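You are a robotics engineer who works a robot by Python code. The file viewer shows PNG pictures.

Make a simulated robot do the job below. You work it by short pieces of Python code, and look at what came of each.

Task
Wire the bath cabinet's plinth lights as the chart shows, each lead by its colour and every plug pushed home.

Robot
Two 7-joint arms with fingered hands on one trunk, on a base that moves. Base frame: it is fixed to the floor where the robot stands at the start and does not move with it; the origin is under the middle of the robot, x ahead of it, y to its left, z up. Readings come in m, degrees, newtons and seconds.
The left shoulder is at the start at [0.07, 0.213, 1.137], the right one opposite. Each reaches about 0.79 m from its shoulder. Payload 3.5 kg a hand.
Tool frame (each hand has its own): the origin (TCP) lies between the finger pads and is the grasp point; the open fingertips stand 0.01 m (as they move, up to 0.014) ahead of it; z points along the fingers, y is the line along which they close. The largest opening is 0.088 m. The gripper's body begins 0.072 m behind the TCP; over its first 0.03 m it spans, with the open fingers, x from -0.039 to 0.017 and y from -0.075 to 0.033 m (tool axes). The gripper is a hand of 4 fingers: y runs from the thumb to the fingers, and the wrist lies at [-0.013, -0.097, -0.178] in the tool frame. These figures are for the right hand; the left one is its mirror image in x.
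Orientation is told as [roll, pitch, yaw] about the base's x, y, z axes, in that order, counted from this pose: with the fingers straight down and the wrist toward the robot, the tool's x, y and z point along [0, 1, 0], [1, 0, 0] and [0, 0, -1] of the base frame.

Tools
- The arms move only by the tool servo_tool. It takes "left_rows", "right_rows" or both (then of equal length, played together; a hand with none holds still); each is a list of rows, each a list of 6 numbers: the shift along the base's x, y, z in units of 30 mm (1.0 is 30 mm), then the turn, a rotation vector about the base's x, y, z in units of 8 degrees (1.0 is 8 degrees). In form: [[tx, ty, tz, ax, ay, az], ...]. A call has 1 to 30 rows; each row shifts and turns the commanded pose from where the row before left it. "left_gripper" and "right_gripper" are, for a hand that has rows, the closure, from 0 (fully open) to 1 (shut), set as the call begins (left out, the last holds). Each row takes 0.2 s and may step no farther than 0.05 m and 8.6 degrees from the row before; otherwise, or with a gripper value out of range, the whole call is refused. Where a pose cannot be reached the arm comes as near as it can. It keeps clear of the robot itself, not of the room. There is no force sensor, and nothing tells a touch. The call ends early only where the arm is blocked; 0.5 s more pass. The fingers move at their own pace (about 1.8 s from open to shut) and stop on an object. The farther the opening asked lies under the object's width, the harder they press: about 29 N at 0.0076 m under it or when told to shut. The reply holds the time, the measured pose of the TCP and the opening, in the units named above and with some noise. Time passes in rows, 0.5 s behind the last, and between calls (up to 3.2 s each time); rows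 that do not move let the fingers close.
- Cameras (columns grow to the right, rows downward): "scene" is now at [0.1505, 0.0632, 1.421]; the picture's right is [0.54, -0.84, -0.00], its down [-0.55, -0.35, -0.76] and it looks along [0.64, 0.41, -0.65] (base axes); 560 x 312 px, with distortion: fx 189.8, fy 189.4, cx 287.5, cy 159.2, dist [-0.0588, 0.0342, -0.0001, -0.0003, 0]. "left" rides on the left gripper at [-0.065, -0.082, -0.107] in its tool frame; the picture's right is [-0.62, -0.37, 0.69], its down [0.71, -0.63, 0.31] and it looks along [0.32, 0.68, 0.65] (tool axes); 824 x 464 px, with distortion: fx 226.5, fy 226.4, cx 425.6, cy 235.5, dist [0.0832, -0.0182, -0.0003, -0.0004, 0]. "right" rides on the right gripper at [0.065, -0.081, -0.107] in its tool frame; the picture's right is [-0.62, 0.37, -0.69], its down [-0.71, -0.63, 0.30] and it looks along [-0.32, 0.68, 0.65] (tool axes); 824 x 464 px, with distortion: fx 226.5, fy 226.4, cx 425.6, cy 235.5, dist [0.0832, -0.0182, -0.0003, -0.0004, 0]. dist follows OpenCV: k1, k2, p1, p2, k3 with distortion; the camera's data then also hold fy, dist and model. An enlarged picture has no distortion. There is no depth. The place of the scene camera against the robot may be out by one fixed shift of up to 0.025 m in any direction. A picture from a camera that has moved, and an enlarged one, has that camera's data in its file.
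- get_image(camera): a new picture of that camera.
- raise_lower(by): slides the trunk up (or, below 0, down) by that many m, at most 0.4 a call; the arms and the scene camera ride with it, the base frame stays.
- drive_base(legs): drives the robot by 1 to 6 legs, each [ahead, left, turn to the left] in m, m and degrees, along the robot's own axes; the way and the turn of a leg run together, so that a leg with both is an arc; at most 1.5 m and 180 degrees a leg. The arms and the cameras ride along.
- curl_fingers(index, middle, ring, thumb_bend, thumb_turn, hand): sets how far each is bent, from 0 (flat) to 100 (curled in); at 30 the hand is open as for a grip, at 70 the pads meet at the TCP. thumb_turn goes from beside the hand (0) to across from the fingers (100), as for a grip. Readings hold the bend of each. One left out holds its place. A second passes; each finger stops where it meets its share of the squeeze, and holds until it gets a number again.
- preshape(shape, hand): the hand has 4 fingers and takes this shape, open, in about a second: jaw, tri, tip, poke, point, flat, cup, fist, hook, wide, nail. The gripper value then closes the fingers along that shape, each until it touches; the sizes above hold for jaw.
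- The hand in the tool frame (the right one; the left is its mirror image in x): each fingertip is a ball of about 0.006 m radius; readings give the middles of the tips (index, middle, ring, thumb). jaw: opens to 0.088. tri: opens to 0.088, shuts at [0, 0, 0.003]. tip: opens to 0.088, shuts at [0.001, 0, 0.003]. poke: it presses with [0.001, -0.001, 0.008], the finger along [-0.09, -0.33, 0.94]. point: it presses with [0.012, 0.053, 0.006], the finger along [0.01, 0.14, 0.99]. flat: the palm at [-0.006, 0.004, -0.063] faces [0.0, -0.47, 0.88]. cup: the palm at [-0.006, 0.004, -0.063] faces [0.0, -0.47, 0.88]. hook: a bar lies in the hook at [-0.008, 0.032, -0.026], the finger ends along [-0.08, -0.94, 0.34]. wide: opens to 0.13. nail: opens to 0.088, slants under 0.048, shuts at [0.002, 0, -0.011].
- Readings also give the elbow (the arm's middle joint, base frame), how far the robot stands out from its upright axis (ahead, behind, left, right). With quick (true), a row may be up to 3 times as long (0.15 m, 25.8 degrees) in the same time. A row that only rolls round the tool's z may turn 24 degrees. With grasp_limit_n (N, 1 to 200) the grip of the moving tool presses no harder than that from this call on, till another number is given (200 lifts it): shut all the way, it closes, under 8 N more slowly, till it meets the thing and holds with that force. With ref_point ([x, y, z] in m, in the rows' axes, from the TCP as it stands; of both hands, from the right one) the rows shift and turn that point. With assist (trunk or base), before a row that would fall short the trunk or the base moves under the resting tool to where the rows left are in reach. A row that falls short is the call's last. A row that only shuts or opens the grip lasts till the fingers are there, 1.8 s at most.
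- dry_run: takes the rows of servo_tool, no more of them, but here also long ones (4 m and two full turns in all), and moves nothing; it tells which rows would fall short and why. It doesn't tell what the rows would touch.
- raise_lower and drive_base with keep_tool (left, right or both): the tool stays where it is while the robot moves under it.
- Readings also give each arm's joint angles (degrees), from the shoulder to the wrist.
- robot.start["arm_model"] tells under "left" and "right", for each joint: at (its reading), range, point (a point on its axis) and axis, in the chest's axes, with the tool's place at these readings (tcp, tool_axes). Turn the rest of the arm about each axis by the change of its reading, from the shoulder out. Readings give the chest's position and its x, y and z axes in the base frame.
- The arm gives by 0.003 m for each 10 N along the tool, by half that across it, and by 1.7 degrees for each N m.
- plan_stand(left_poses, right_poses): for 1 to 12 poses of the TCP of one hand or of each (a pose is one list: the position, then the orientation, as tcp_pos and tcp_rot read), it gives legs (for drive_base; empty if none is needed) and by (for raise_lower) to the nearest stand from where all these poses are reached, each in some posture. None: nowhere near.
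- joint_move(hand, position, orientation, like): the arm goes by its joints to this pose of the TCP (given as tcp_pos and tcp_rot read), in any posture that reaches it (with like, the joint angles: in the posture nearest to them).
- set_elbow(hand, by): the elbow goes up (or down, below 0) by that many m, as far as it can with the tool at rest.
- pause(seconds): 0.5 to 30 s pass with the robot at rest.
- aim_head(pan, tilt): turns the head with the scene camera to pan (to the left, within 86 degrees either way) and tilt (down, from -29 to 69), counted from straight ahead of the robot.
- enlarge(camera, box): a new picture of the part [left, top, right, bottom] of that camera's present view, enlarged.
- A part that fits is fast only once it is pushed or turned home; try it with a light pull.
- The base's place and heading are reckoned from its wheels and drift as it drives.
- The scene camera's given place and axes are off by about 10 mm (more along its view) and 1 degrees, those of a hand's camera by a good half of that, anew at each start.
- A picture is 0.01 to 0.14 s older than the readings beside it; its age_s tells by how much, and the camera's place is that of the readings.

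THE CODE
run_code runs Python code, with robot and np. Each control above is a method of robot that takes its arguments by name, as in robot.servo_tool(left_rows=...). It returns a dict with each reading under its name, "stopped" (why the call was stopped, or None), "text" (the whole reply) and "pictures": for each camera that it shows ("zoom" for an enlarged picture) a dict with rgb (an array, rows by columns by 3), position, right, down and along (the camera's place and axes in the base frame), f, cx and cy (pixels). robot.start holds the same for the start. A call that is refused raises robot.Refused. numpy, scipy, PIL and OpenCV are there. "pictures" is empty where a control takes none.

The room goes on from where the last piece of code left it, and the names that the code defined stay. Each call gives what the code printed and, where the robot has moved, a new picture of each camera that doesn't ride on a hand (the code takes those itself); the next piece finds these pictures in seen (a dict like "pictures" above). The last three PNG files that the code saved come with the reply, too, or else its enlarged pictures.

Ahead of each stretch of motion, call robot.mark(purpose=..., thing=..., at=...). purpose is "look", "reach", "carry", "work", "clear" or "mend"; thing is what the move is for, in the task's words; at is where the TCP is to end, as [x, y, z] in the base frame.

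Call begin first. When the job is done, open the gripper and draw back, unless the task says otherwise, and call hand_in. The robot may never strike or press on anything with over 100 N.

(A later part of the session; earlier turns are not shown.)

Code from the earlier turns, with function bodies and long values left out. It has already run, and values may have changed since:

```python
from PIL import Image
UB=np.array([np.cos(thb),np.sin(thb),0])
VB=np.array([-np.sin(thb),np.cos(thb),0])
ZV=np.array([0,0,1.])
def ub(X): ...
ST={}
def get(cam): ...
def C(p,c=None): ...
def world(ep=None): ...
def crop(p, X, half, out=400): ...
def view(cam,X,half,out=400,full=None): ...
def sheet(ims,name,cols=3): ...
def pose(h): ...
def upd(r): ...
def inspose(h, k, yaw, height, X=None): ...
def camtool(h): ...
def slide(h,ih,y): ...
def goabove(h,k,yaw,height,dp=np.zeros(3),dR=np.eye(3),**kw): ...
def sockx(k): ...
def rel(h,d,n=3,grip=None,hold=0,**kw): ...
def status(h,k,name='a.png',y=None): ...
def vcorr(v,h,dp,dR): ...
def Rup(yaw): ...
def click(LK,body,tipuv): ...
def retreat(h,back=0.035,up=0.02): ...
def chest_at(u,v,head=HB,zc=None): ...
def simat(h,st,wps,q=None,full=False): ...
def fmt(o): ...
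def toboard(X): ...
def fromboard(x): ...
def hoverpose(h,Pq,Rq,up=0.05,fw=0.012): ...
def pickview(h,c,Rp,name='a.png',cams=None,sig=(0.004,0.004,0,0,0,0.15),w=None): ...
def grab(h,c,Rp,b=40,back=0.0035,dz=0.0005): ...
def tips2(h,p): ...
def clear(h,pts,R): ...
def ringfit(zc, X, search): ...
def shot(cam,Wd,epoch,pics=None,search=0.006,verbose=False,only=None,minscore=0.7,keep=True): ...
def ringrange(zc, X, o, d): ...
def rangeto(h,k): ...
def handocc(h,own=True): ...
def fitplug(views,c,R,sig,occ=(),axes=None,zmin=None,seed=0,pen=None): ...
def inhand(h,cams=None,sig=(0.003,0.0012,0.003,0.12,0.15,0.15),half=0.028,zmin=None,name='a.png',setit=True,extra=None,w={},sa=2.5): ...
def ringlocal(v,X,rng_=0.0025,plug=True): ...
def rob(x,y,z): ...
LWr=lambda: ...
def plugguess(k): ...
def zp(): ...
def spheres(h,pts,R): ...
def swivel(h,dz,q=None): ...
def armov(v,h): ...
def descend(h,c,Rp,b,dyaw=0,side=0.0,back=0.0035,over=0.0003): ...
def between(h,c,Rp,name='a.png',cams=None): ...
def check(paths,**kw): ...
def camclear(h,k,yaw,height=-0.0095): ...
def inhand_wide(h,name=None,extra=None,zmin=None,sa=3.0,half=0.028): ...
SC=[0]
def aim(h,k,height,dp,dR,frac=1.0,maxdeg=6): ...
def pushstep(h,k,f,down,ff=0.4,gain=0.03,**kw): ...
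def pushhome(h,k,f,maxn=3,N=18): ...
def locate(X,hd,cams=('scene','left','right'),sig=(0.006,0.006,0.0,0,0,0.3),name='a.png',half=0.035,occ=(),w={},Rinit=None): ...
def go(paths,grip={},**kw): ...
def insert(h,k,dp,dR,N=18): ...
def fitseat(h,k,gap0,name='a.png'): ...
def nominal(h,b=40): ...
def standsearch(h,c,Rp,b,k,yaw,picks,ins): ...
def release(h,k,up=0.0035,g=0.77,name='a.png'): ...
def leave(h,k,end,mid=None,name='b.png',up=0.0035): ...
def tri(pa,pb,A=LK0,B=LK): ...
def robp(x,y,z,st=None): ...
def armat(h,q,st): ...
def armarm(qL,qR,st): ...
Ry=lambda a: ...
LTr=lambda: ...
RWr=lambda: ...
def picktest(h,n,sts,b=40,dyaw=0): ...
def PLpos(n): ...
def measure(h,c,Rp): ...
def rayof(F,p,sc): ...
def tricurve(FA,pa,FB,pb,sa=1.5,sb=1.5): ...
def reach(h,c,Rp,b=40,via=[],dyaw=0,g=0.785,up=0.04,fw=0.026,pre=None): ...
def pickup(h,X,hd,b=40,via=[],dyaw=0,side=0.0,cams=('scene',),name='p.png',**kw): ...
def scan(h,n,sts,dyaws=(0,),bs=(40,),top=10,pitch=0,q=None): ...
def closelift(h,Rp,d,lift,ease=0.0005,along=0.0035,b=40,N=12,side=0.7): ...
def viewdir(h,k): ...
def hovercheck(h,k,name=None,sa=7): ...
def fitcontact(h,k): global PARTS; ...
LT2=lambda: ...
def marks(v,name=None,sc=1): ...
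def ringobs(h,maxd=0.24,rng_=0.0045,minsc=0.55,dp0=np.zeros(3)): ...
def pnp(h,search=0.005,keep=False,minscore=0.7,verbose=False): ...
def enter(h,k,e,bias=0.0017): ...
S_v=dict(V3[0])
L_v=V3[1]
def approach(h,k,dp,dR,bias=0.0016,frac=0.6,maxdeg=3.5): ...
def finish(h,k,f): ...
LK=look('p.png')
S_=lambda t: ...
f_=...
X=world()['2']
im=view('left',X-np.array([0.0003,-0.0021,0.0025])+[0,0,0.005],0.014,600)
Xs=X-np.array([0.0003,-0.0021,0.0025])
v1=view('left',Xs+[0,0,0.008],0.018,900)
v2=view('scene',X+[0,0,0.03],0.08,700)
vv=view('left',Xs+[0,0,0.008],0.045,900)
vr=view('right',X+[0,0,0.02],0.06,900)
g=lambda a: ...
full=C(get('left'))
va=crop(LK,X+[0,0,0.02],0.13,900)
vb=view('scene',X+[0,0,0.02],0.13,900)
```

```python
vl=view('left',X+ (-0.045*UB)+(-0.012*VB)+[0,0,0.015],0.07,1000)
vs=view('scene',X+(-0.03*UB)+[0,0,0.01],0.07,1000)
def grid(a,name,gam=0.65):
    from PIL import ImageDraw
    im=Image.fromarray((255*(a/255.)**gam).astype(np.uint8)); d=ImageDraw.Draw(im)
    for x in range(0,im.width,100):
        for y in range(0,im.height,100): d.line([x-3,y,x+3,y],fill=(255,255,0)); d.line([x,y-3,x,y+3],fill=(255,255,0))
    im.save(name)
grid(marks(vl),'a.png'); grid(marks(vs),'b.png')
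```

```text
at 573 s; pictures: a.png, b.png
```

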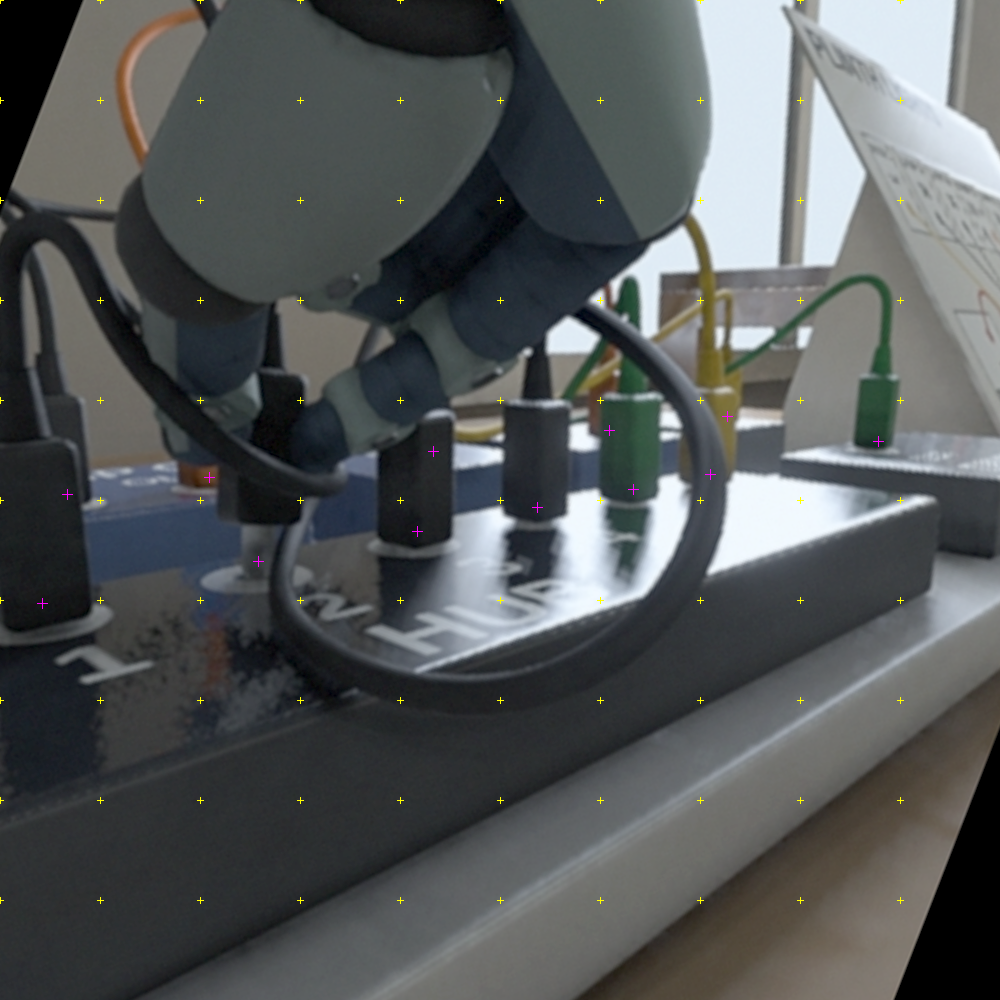

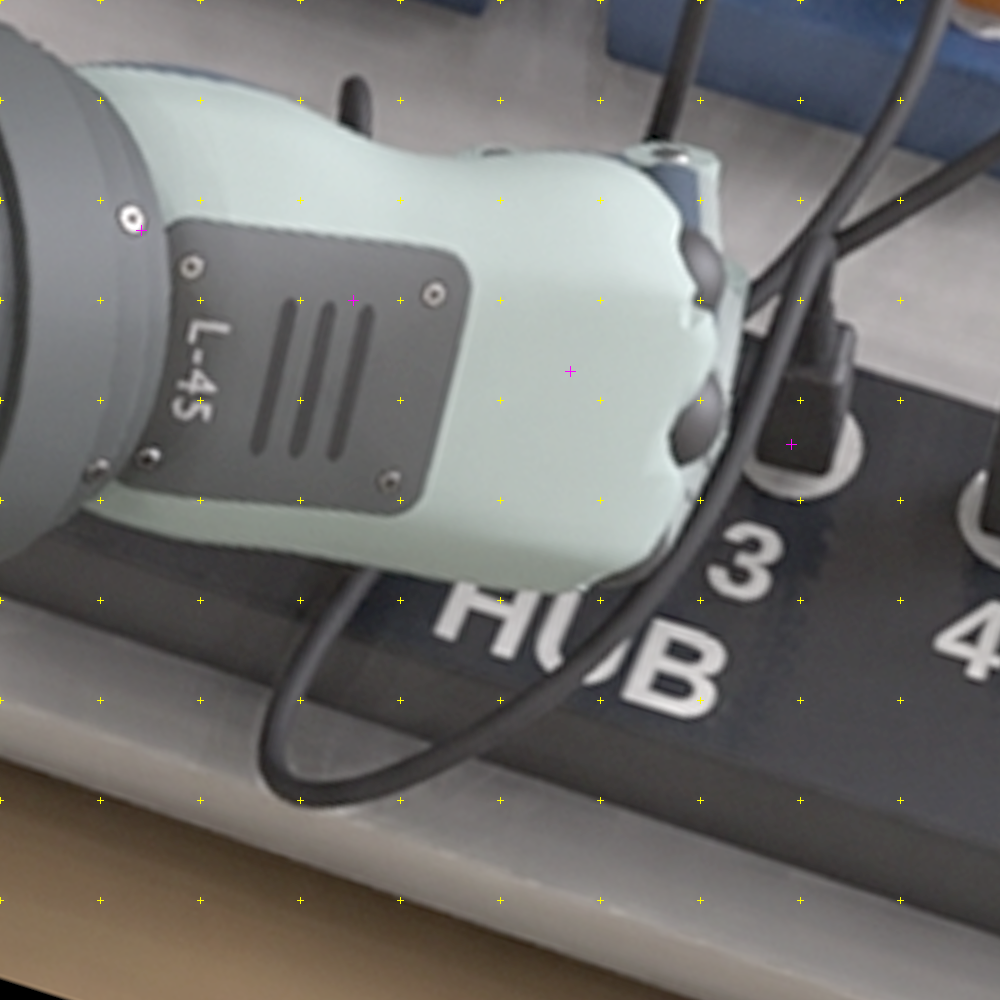

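```python
from scipy.interpolate import splprep,splev
Lp=np.array([(310,500),(290,540),(282,580),(288,615),(320,650),(380,680),(470,695),(560,680),(640,635),(690,570),(708,500),(703,440),(680,390),(630,340),(580,308)],float)
Sp=np.array([(365,575),(330,625),(290,690),(273,745),(285,785),(325,795),(400,775),(500,722),(600,645),(680,555),(740,440),(790,315),(822,245)],float)-[12,8]
def dense(P,n=400):
    t,u_=splprep(P.T,s=0); return np.array(splev(np.linspace(0,1,n),t)).T
def rays(v,P): 
    d=v['along']+((P[:,0]-v['cx'])/v['f'])[:,None]*v['right']+((P[:,1]-v['cy'])/v['f'])[:,None]*v['down']; return d/np.linalg.norm(d,axis=1)[:,None]
oL=vl['position']+np.array([0.0003,-0.0021,0.0025]); oS=vs['position']
dL=rays(vl,dense(Lp)); dS=rays(vs,Sp)
LOOP=[]
for i,d in enumerate(dS):
    n=np.cross(dL,d); n/=np.linalg.norm(n,axis=1)[:,None]; e=n@(oS-oL)
    js=[j for j in range(len(e)-1) if e[j]*e[j+1]<0] or [int(np.argmin(abs(e)))]
    out=[]
    for j in js:
        t=np.linalg.lstsq(np.c_[dL[j],-d],oS-oL,rcond=None)[0]; P=oL+t[0]*dL[j]; out.append((j,(ub(P-X)*1000).round(1).tolist(),round(e[j]*1000,1)))
    print(i,out)
print(robot.start.keys() if hasattr(robot.start,'keys') else '')
```

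```text
0 [(68, [-43.9, 16.9, 4.2], np.float64(-0.2))]
1 [(86, [-53.2, 18.5, 4.2], np.float64(-0.2))]
2 [(116, [-65.5, 19.6, 5.4], np.float64(-0.1)), (379, [-84.1, 10.8, 40.5], np.float64(0.0))]
3 [(151, [-75.4, 18.1, 7.2], np.float64(-0.0)), (344, [-90.3, 10.9, 36.2], np.float64(0.1))]
4 [(188, [-81.8, 13.7, 9.5], np.float64(-0.1)), (308, [-92.1, 8.8, 29.9], np.float64(0.1))]
5 [(204, [-81.2, 8.2, 9.4], np.float64(-0.1)), (292, [-89.6, 4.3, 25.9], np.float64(0.1))]
6 [(190, [-71.8, 1.0, 3.3], np.float64(-0.1)), (306, [-84.3, -4.2, 27.3], np.float64(0.1))]
7 [(160, [-54.0, -7.0, -6.5], np.float64(-0.2)), (335, [-75.0, -14.8, 32.5], np.float64(0.1))]
8 [(131, [-32.4, -14.4, -15.2], np.float64(-0.2)), (363, [-62.6, -24.2, 37.7], np.float64(0.2))]
9 [(104, [-10.8, -19.2, -20.6], np.float64(-0.4)), (391, [-48.9, -30.4, 42.7], np.float64(0.2))]
10 [(73, [11.5, -21.0, -20.9], np.float64(-0.4))]
11 [(34, [27.0, -23.2, -8.6], np.float64(-0.1))]
12 [(7, [28.4, -29.4, 2.7], np.float64(4.9))]
dict_keys(['stopped', 'text', 'time', 'left_tcp_pos', 'left_tcp_rot', 'left_width', 'left_shape', 'left_bend', 'left_fingertips', 'left_joint angles', 'left_elbow', 'right_tcp_pos', 'right_tcp_rot', 'right_width', 'right_shape', 'right_bend', 'right_fingertips', 'right_joint angles', 'right_elbow', 'trunk travel left (down, up)', 'robot x, y, heading', 'stands out', 'chest position', 'chest axes', 'head pan, tilt', 'pictures', 'arm_model'])
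at 573 s; pictures: none, as the robot has not moved
```

```python
va=crop(LK,X+(-0.02*UB)+[0,0,0.01],0.08,1000); grid(marks(va),'a.png',0.5)
print(ub(LK['position']-X))
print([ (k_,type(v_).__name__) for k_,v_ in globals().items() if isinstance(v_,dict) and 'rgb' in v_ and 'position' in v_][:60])
for k_,v_ in list(globals().items()):
    if isinstance(v_,dict) and 'rgb' in v_ and 'position' in v_: print(k_,v_['rgb'].shape,(ub(v_['position']-X)*1000).round(0),round(v_['f']))
```

```text
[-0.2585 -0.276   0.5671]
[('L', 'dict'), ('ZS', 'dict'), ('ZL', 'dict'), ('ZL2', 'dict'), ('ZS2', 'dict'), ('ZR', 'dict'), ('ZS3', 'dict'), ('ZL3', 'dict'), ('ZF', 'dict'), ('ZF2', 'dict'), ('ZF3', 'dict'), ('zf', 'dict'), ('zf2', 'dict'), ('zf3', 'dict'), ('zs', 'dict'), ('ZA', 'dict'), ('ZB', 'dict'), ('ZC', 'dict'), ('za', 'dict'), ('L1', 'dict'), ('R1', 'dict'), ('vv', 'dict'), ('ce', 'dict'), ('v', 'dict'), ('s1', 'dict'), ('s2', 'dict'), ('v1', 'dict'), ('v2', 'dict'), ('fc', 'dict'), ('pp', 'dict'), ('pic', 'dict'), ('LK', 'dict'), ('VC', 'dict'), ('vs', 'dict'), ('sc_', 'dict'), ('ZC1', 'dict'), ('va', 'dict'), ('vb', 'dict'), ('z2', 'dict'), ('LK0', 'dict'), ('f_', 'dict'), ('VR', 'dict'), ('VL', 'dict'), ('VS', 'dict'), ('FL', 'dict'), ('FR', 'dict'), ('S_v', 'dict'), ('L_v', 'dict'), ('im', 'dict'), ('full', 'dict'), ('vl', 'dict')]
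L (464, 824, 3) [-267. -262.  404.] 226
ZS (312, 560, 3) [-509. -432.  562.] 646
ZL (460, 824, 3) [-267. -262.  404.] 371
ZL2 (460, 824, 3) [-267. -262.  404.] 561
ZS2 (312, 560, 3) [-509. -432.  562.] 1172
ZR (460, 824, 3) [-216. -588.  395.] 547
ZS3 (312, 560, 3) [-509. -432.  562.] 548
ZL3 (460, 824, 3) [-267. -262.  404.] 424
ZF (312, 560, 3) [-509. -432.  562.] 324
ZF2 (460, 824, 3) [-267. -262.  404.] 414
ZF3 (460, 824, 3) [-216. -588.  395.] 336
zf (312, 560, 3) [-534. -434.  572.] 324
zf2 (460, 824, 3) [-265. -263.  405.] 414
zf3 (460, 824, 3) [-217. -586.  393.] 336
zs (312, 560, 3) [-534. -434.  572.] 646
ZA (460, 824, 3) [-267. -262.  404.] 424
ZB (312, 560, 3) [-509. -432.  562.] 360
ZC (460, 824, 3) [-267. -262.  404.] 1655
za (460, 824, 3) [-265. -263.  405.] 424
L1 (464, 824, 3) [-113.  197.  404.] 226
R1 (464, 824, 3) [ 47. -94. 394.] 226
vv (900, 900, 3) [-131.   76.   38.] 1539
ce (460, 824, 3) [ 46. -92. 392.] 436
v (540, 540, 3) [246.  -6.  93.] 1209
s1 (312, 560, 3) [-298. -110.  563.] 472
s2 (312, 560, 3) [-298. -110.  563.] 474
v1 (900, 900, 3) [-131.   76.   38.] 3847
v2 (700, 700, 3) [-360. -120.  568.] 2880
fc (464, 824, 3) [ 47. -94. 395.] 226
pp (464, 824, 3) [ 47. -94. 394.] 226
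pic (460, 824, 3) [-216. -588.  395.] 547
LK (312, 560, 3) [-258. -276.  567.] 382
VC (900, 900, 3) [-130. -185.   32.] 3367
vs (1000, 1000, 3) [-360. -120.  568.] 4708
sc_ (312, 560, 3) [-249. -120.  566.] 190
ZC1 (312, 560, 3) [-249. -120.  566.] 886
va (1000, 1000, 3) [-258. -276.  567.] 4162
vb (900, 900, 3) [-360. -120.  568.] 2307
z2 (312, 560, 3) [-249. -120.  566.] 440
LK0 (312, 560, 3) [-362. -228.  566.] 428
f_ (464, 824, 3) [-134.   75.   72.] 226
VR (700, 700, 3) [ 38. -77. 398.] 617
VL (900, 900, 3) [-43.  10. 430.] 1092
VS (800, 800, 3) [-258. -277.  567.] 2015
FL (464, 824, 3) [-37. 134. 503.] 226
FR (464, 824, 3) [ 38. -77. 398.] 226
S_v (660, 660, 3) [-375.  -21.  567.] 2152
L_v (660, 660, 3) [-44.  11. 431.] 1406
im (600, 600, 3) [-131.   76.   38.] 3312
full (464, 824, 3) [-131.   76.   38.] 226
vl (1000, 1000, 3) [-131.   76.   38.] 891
at 573 s; pictures: a.png
```

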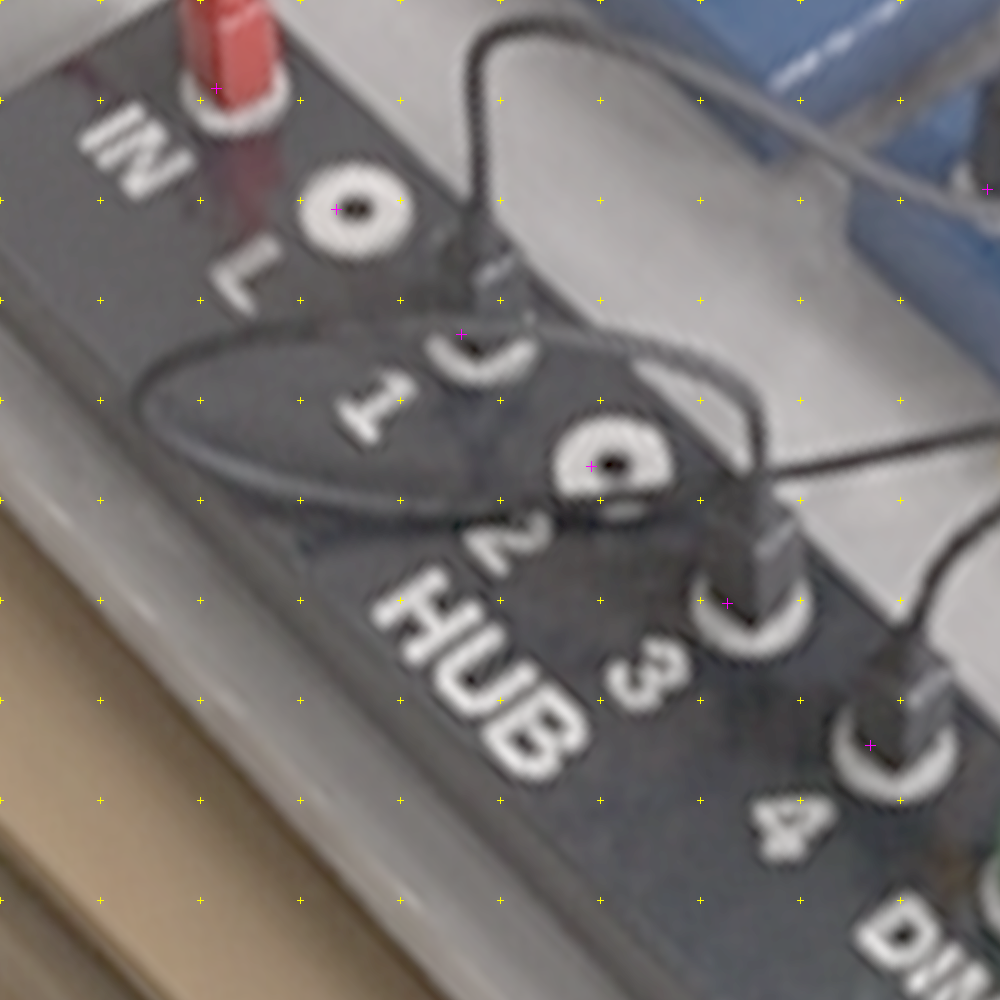

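```python
gm=lambda a,g_=0.6:(255*(a/255.)**g_).astype(np.uint8)
i1=crop(S_v,X+(-0.02*UB)+[0,0,0.01],0.08,660); i2=crop(L_v,X+(-0.02*UB)+[0,0,0.01],0.08,660); i3=crop(f_,X+(-0.02*UB)+[0,0,0.02],0.06,660)
sheet([gm(marks(i1)),gm(marks(i2)),gm(marks(i3))],'a.png',3)
Image.fromarray(gm(marks(crop(f_,X+[0,0,0.01],0.035,800)))).save('b.png')
```

```text
at 573 s; pictures: a.png, b.png
```

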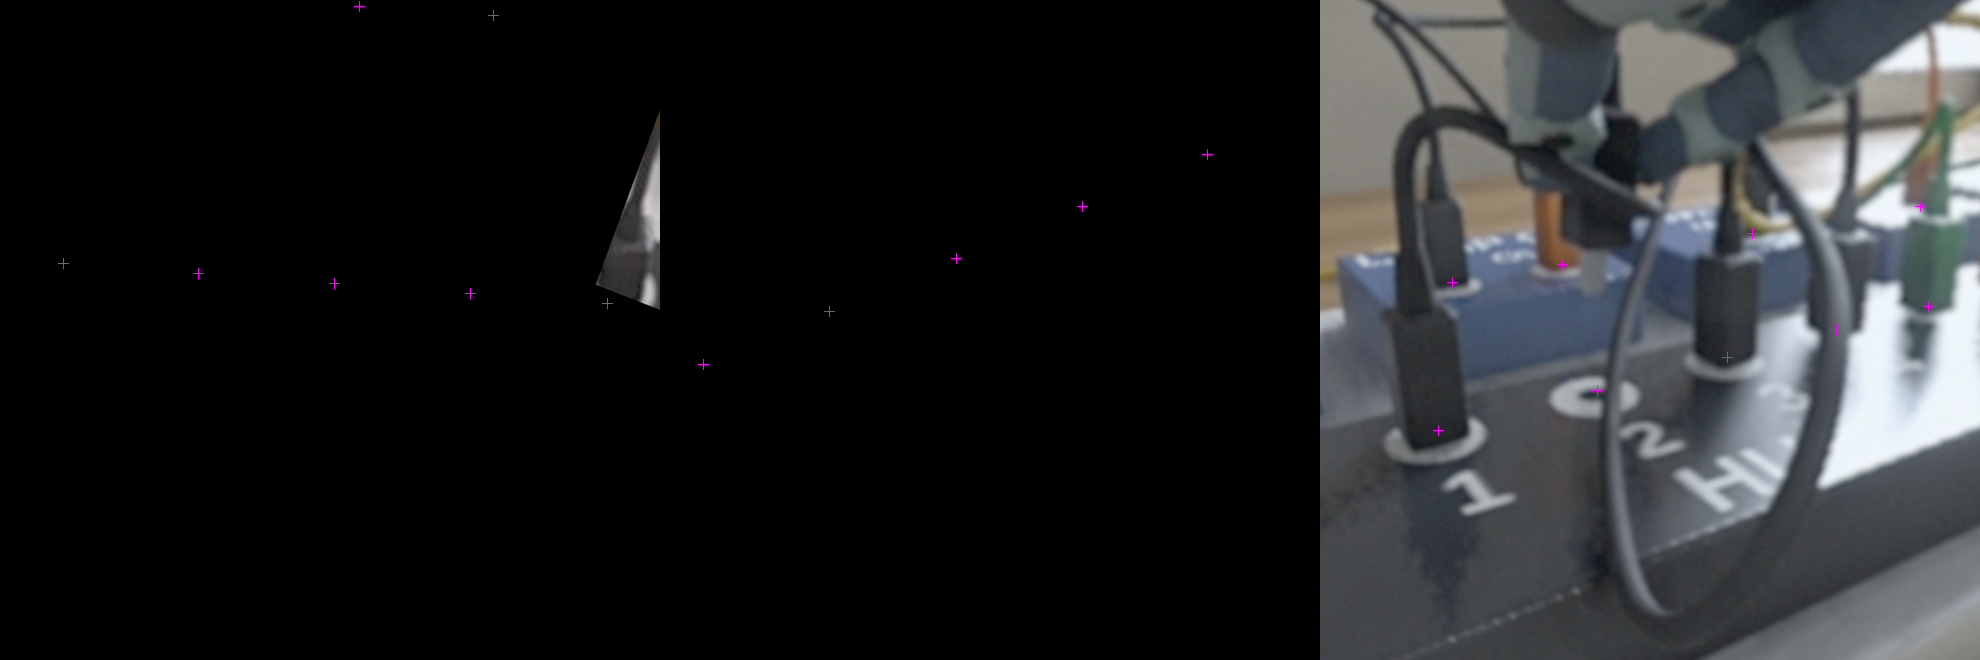

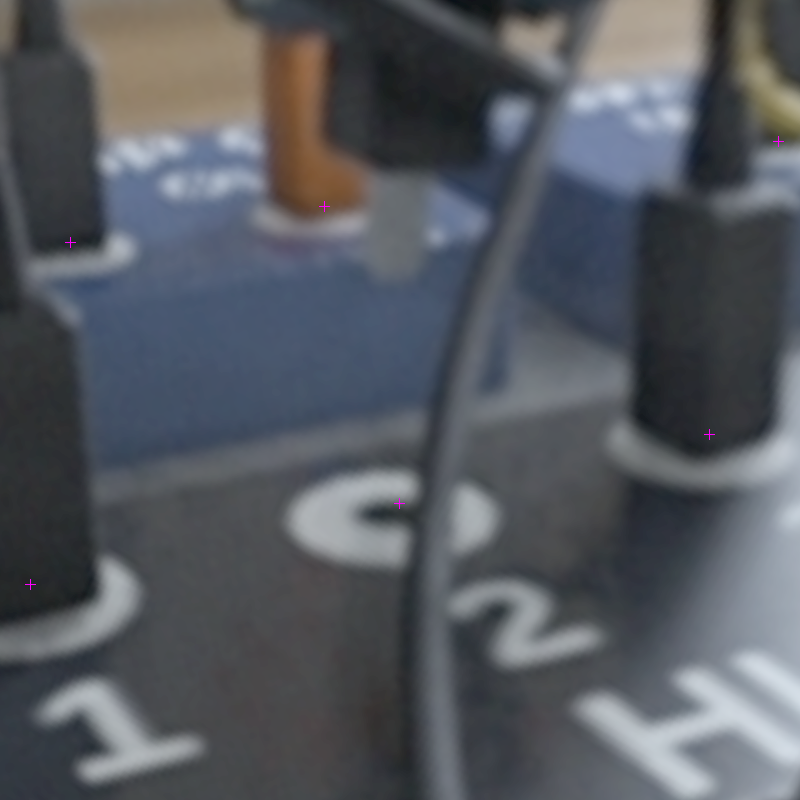

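```python
P_in=pose('left')[0].copy()
d=-0.020*UB-0.008*VB
robot.mark(purpose='mend',thing='black cord lying across HUB 2',at=(P_in+d+0.0028*ZV).tolist())
rows=[0.0028*ZV]+[d*w for w in (0.2,0.3,0.3,0.2)]
upd(robot.servo_tool(left_rows=[np.r_[r/0.03,0,0,0].tolist() for r in rows]))
print(ub(pose('left')[0]-P_in)*1000, ST['left_width'])
vl=view('left',Xs+(-0.015*UB)+[0,0,0.01],0.04,900); grid(marks(vl),'a.png')
vs=view('scene',X+(-0.03*UB)+[0,0,0.01],0.08,800); grid(marks(vs),'b.png')
```

```text
[-21.4621  -7.6018   0.2892] 0.0026
at 575 s; pictures: scene, a.png, b.png
```

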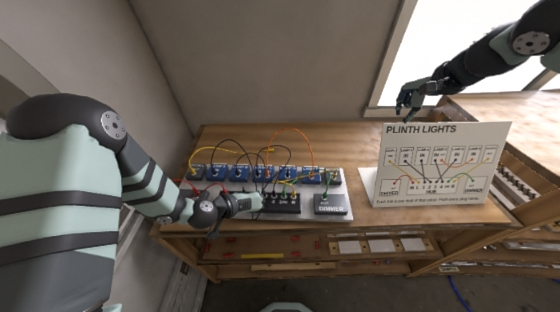

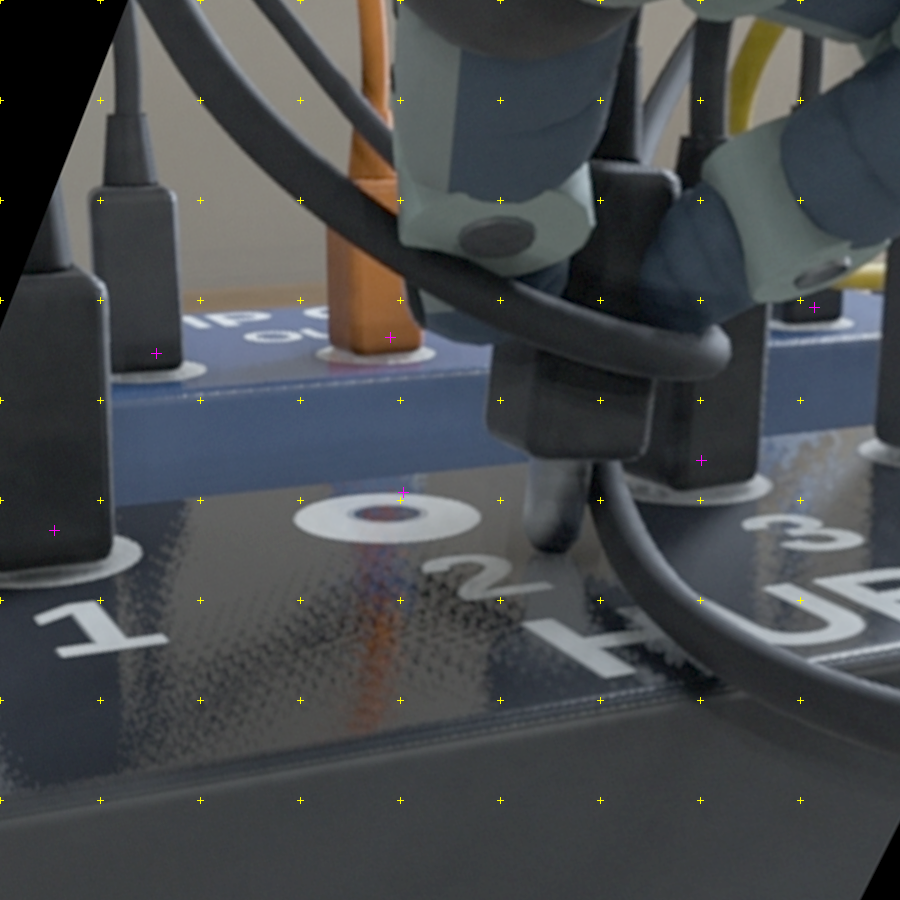

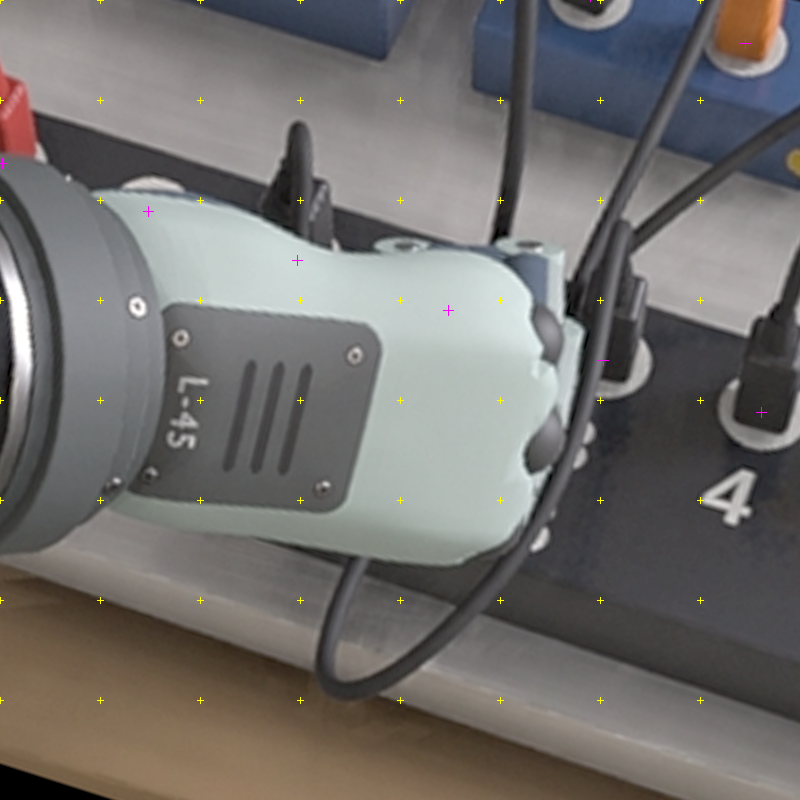

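```python
robot.mark(purpose='carry',thing='black plug to HUB 2',at=(P_in+0.004*ZV).tolist())
rows=[-d*0.25+0.0015*ZV,-d*0.45,-d*0.3]
upd(robot.servo_tool(left_rows=[np.r_[r/0.03,0,0,0].tolist() for r in rows]))
print(ub(pose('left')[0]-P_in)*1000, ST['left_width'])
vl=view('left',Xs+[0,0,0.008],0.03,900); grid(marks(vl),'a.png')
```

```text
[-1.1685 -1.2885  2.985 ] 0.0026
at 576 s; pictures: scene, a.png
```

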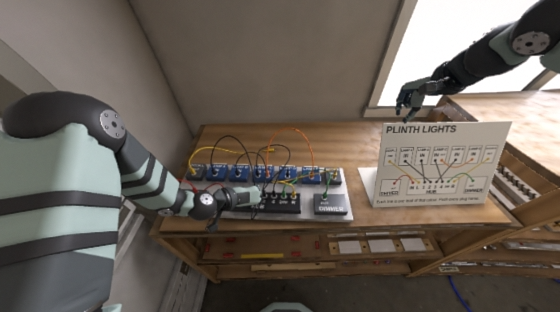

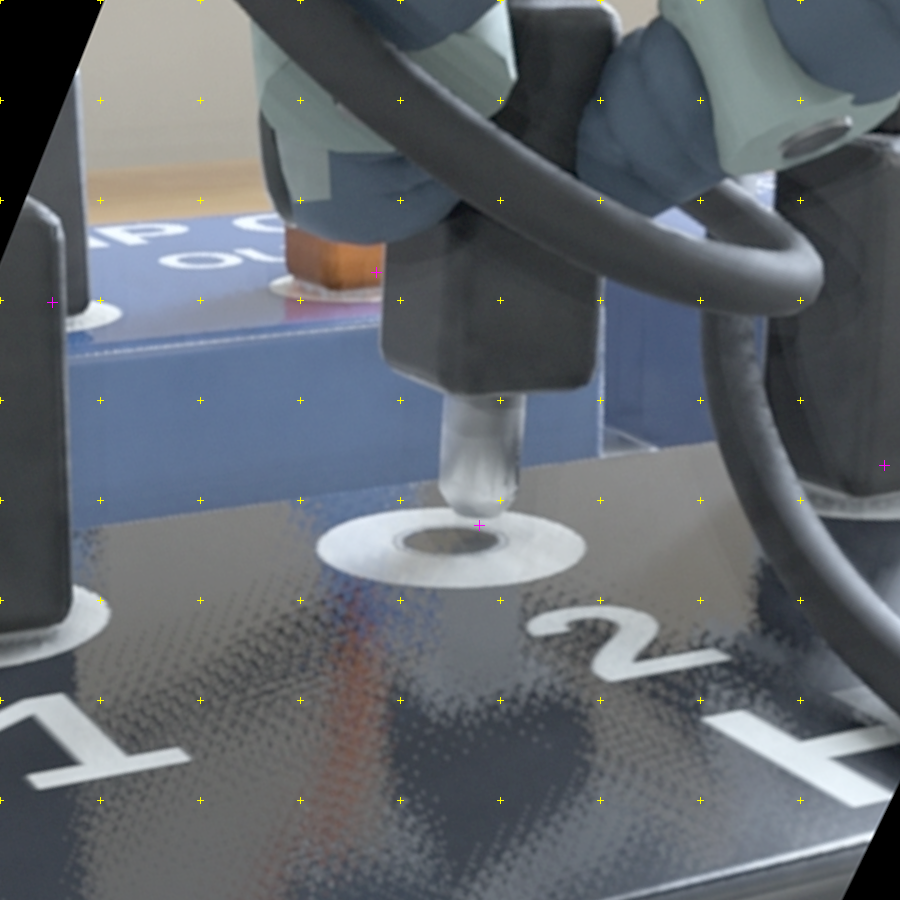

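```python
h='left';k='2'
dp,dR,e=hovercheck(h,k,name='a.png'); vd=viewdir(h,k); print('e',ub(e)*1000,'depth',e@vd*1000,'lat',np.cross(ZV,vd)@e*1000,SC)
```

```text
pnp 4 [-0.1 -1.8  1.3] ring 0.76 [-0.  -0.2  0. ] 1.008
left in hand c [-3.   0.1  5.5] a 47.8 ytilt -0.7 roll -6.9 up 2.6 along 1.7 score 0.63
2 pin tip - socket (u,v,z) mm [ 1.5 -3.   1.6] tilt [2.3 1.2]
e [ 1.4678 -3.0367  1.5584] depth 2.7811213101856844 lat -1.9082143353785028 [0.6300619797380073]
at 576 s; pictures: a.png
```

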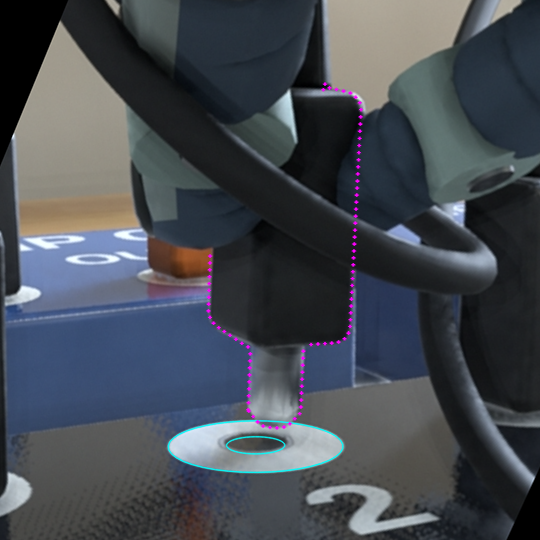

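```python
robot.mark(purpose='work',thing='black plug into HUB 2',at=inspose(h,k,90,-0.0095)[0].tolist())
f=enter(h,k,e,bias=0.0017)
sheet([f['im'],view(h,world()[k]-dp+[0,0,0.004],0.010,540)],'p.png',2)
```

```text
pnp 3 [ 0.  -2.1  3.3] 2 gap 6.8 mm lean [ -5.1 -12.4] tcp [-1.4 -1.2 24.5] inh [-4.1  3.6  2.7] score 0.44 ring 0.76 [-0.2  0.8 -1.9] 1.012
at 577 s; pictures: scene, p.png
```

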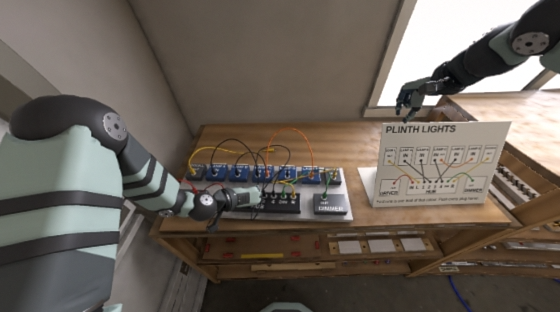

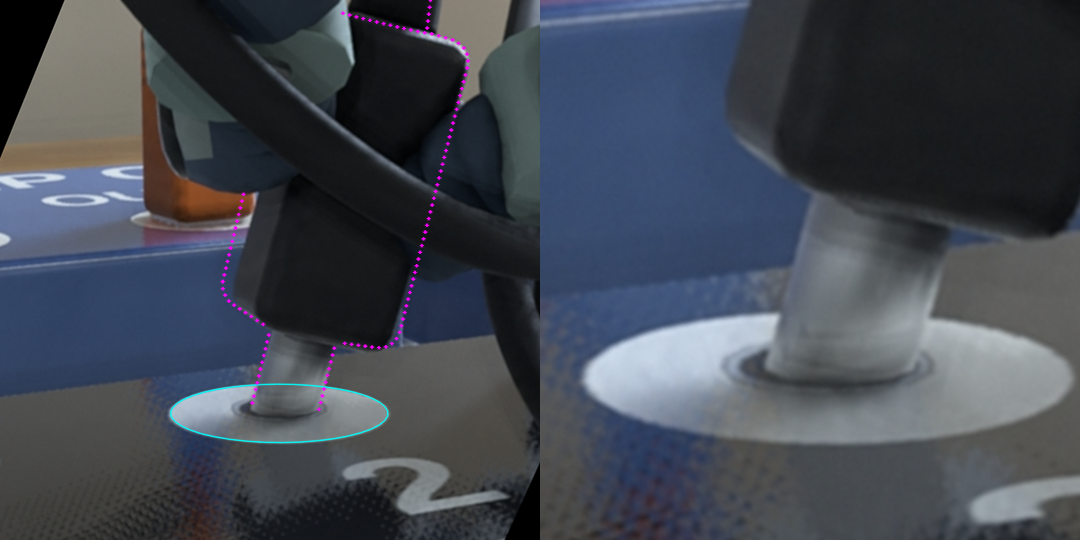

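```python
print(ST['left_width'],np.round(np.array(ST['left_fingertips'])*1000,1),ST['left_bend'],ub(pose('left')[0]-P_in)*1000)
vl=view('left',X-dp+[0,0,0.018],0.028,900); grid(marks(vl),'a.png')
vs=view('scene',X+(-0.01*UB)+[0,0,0.02],0.08,700); grid(marks(vs),'b.png')
```

```text
0.0026 [[ -1.1   9.7   4.2]
 [  7.8  -1.7 -48.6]
 [ 21.7  -3.  -53.2]
 [  2.4  -8.5   2.4]] [66.0, 100.0, 100.0, 69.0, 100.0] [-1.0119  0.1914 -2.1548]
at 577 s; pictures: a.png, b.png
```

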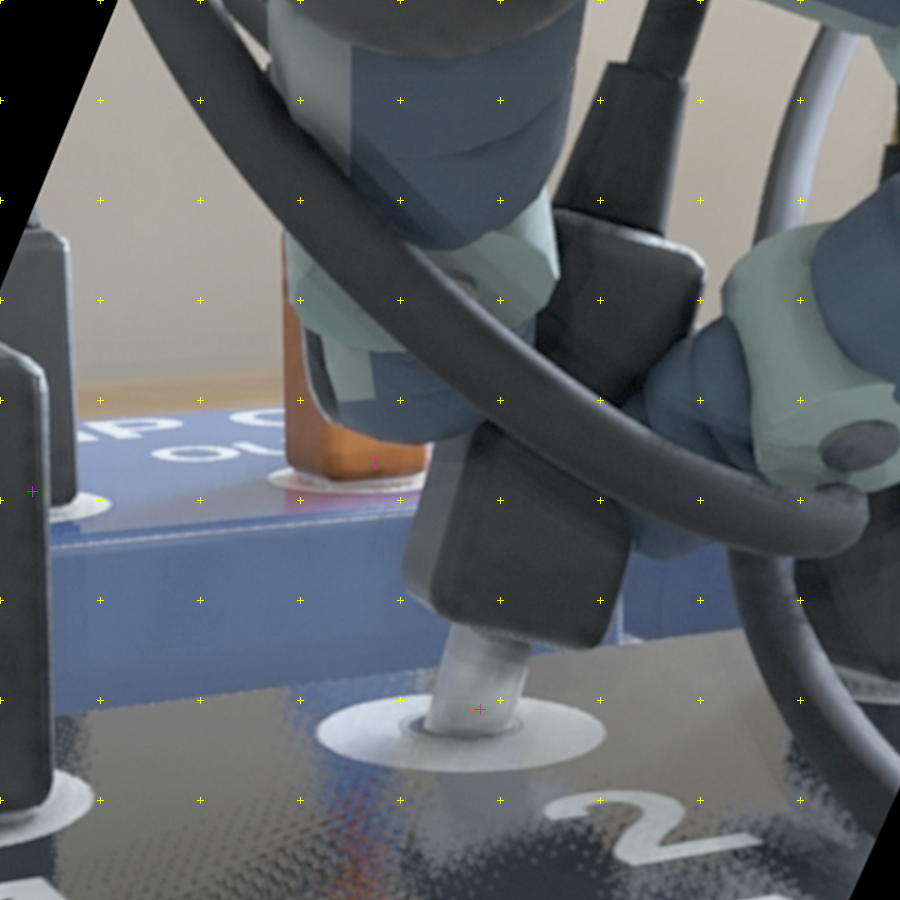

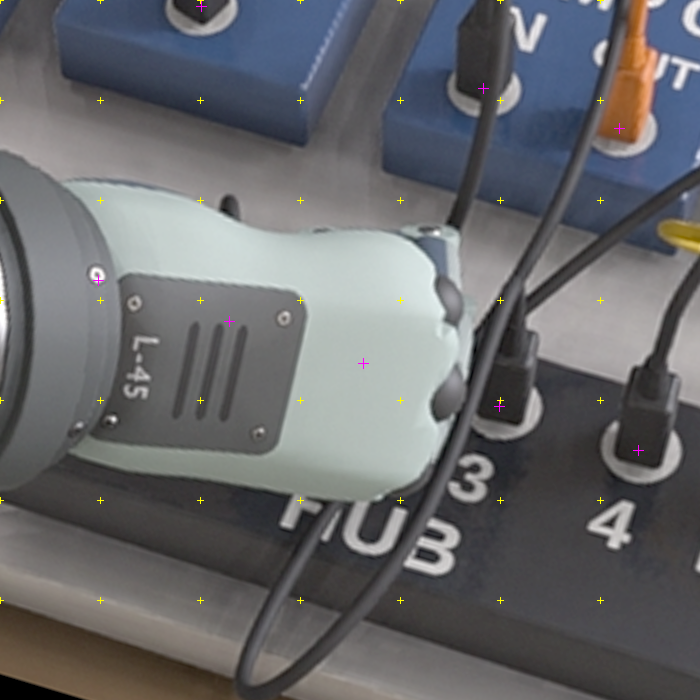

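```python
rel(h,0.0045*(0.3*UB+0.95*VB),2)
f=fitseat(h,k,0.006,name=None)
print(ST['left_width'],np.round(np.array(ST['left_fingertips'])*1000,1)[[0,3]],ST['left_bend'],ub(pose('left')[0]-P_in)*1000)
sheet([f['im'],view(h,world()[k]-dp+[0,0,0.016],0.026,540)],'p.png',2)
```

```text
pnp 4 [ 0.4 -1.7  1.6] 2 gap 7.1 mm lean [ -3.3 -10.1] tcp [-1.2 -1.  26.2] inh [-4.9  2.8  4. ] score 0.56 ring 0.77 [-0.  -0.2 -0.1] 1.008
0.0022 [[-8.5  8.6  3.9]
 [ 1.2 -6.4  2.2]] [65.0, 100.0, 100.0, 69.0, 100.0] [-1.1896  1.2282 -0.7341]
at 578 s; pictures: scene, p.png
```

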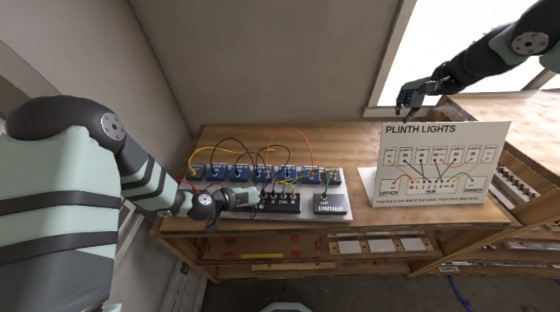

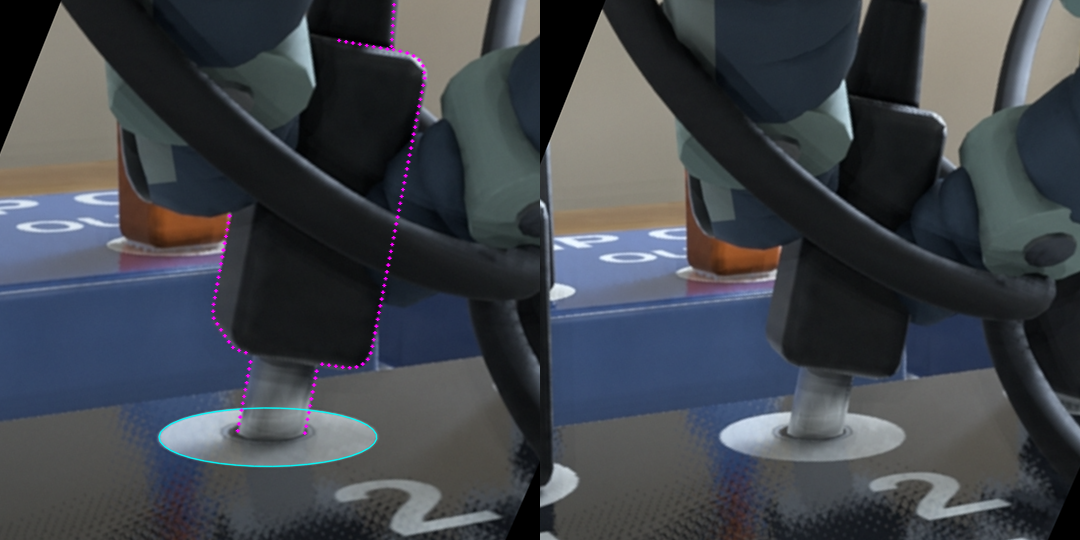

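```python
for i in range(5):
    r=robot.get_image(camera='left'); 
    print({k_:(np.round(np.array(r[k_])*1000,1)[[0,3]].tolist() if 'tips' in k_ else r[k_]) for k_ in ('left_fingertips','left_width','left_tcp_rot','left_bend') if k_ in r}, (ub(np.array(r['left_tcp_pos'])-P_in)*1000).round(1) if 'left_tcp_pos' in r else list(r))
vl=view('left',X-dp+[0,0,0.03]-0.01*UB,0.045,1000); grid(vl['rgb'],'a.png')
```

```text
{} ['stopped', 'text', 'taken', 'pictures']
{} ['stopped', 'text', 'taken', 'pictures']
{} ['stopped', 'text', 'taken', 'pictures']
{} ['stopped', 'text', 'taken', 'pictures']
{} ['stopped', 'text', 'taken', 'pictures']
at 578 s; pictures: a.png
```

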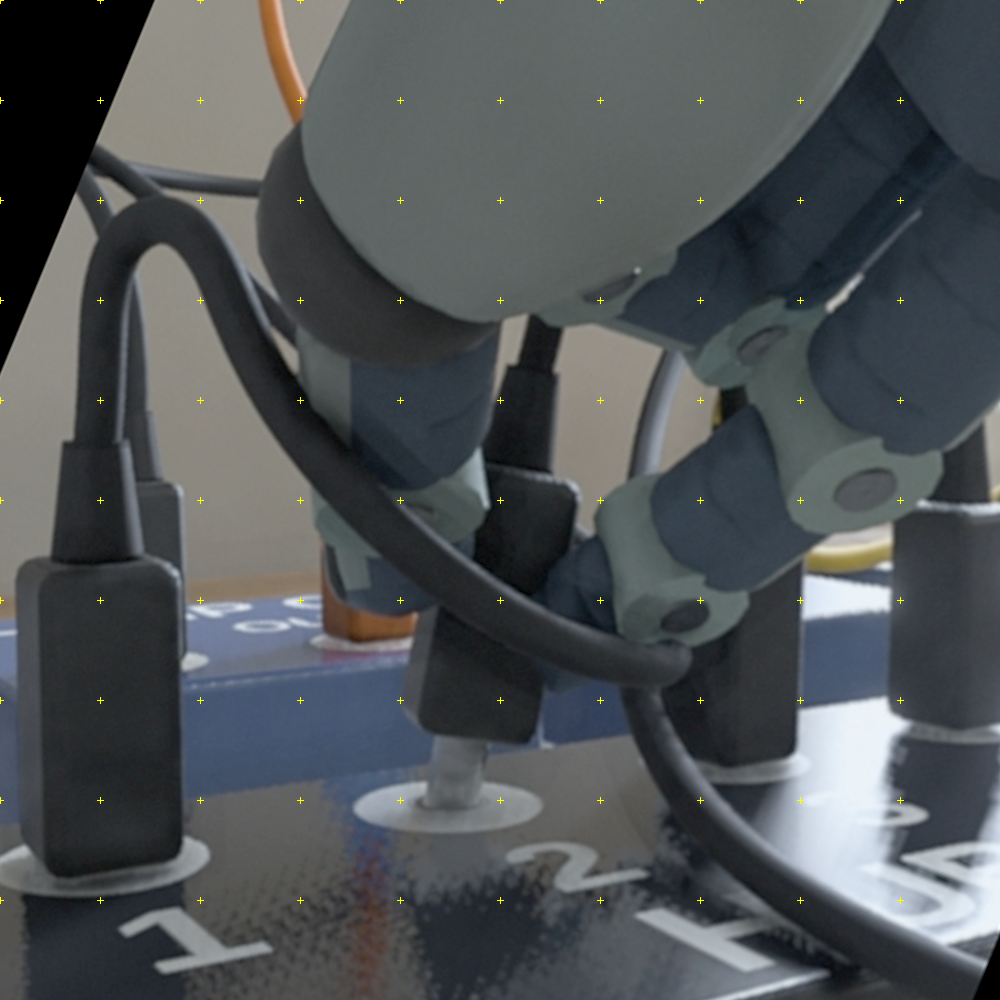

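```python
rel(h,0.0008*VB,1,grip=1.0,hold=1,grasp_limit_n=5)
f=fitseat(h,k,0.006,name=None)
print(ST['left_width'],np.round(np.array(ST['left_fingertips'])*1000,1)[[0,3]],ST['left_bend'],ub(pose('left')[0]-P_in)*1000)
sheet([f['im'],view(h,world()[k]-dp+[0,0,0.016],0.026,540)],'p.png',2)
```

```text
pnp 4 [-0.6 -1.2  0.9] 2 gap 6.8 mm lean [8.  5.5] tcp [ 0.3  4.1 24.5] inh [-2.1  2.   5.2] score 0.57 ring 0.77 [-0.1 -0.2 -0. ] 1.004
0.0025 [[-1.1 10.   3.4]
 [ 1.3 -7.7  2.1]] [65.0, 100.0, 100.0, 69.0, 100.0] [ 1.1479  5.5279 -1.7006]
at 579 s; pictures: scene, p.png
```

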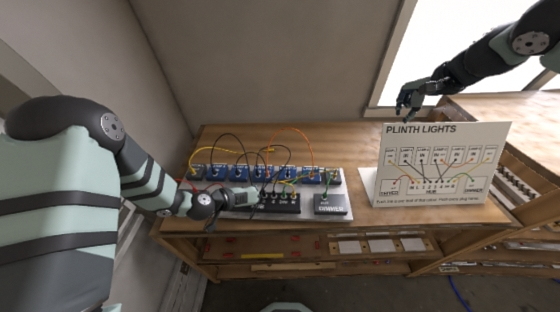

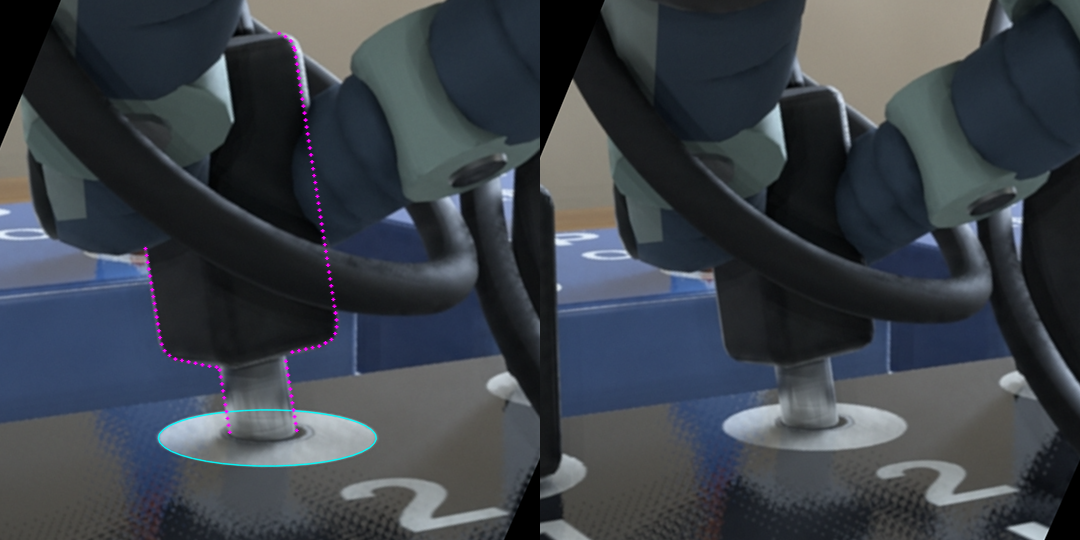

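```python
rows=[-0.0028*UB-0.0022*VB-0.0005*ZV,-0.0025*ZV]
upd(robot.servo_tool(left_rows=[np.r_[r/0.03,0,0,0].tolist() for r in rows]))
f=fitseat(h,k,0.005,name=None)
print(ST['left_width'],np.round(np.array(ST['left_fingertips'])*1000,1)[[0,3]],ST['left_bend'],ub(pose('left')[0]-P_in)*1000)
sheet([f['im'],view(h,world()[k]-dp+[0,0,0.016],0.026,540)],'p.png',2)
```

```text
pnp 4 [-0.3 -1.   2.1] 2 gap 6.8 mm lean [5.  1.5] tcp [-1.5  2.1 23.1] inh [-0.6  1.5  4.7] score 0.58 ring 0.76 [-0.1 -0.3  0. ] 1.004
0.002 [[-1.1  8.7  4.1]
 [ 2.4 -7.8  2.6]] [65.0, 100.0, 100.0, 69.0, 100.0] [-1.02    3.5226 -4.4116]
at 580 s; pictures: scene, p.png
```

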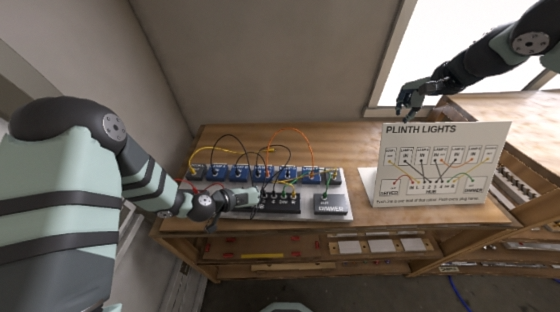

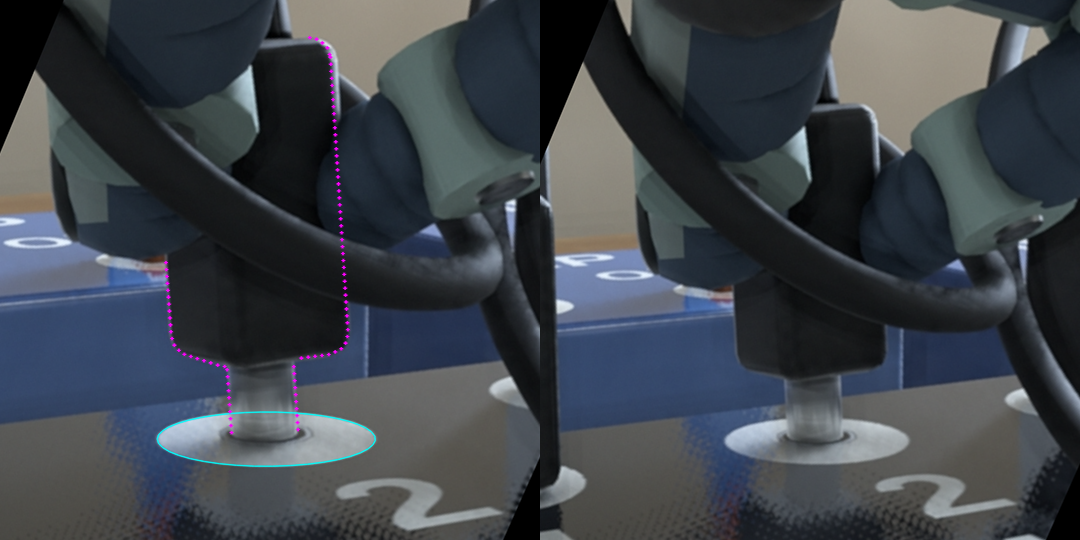

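```python
rows=[-0.0008*UB-0.0006*VB,-0.0018*ZV,-0.0018*ZV]
upd(robot.servo_tool(left_rows=[np.r_[r/0.03,0,0,0].tolist() for r in rows],left_gripper=1.0,grasp_limit_n=8))
f=fitseat(h,k,0.005,name=None)
print(ST['left_width'],np.round(np.array(ST['left_fingertips'])*1000,1)[[0,3]],ST['left_bend'],ub(pose('left')[0]-P_in)*1000)
sheet([f['im'],view(h,world()[k]-dp+[0,0,0.016],0.026,540)],'p.png',2)
```

```text
pnp 4 [ 0.8 -0.7  1.9] 2 gap 5.8 mm lean [ 1.3 -3.8] tcp [-3.4  0.6 21.2] inh [0.4 2.  4.6] score 0.57 ring 0.76 [-0.  -0.1 -0. ] 1.008
0.0017 [[-1.1  8.7  4.1]
 [ 2.8 -6.7  2. ]] [65.0, 100.0, 100.0, 70.0, 100.0] [-4.0466  1.9634 -6.0256]
at 581 s; pictures: scene, p.png
```

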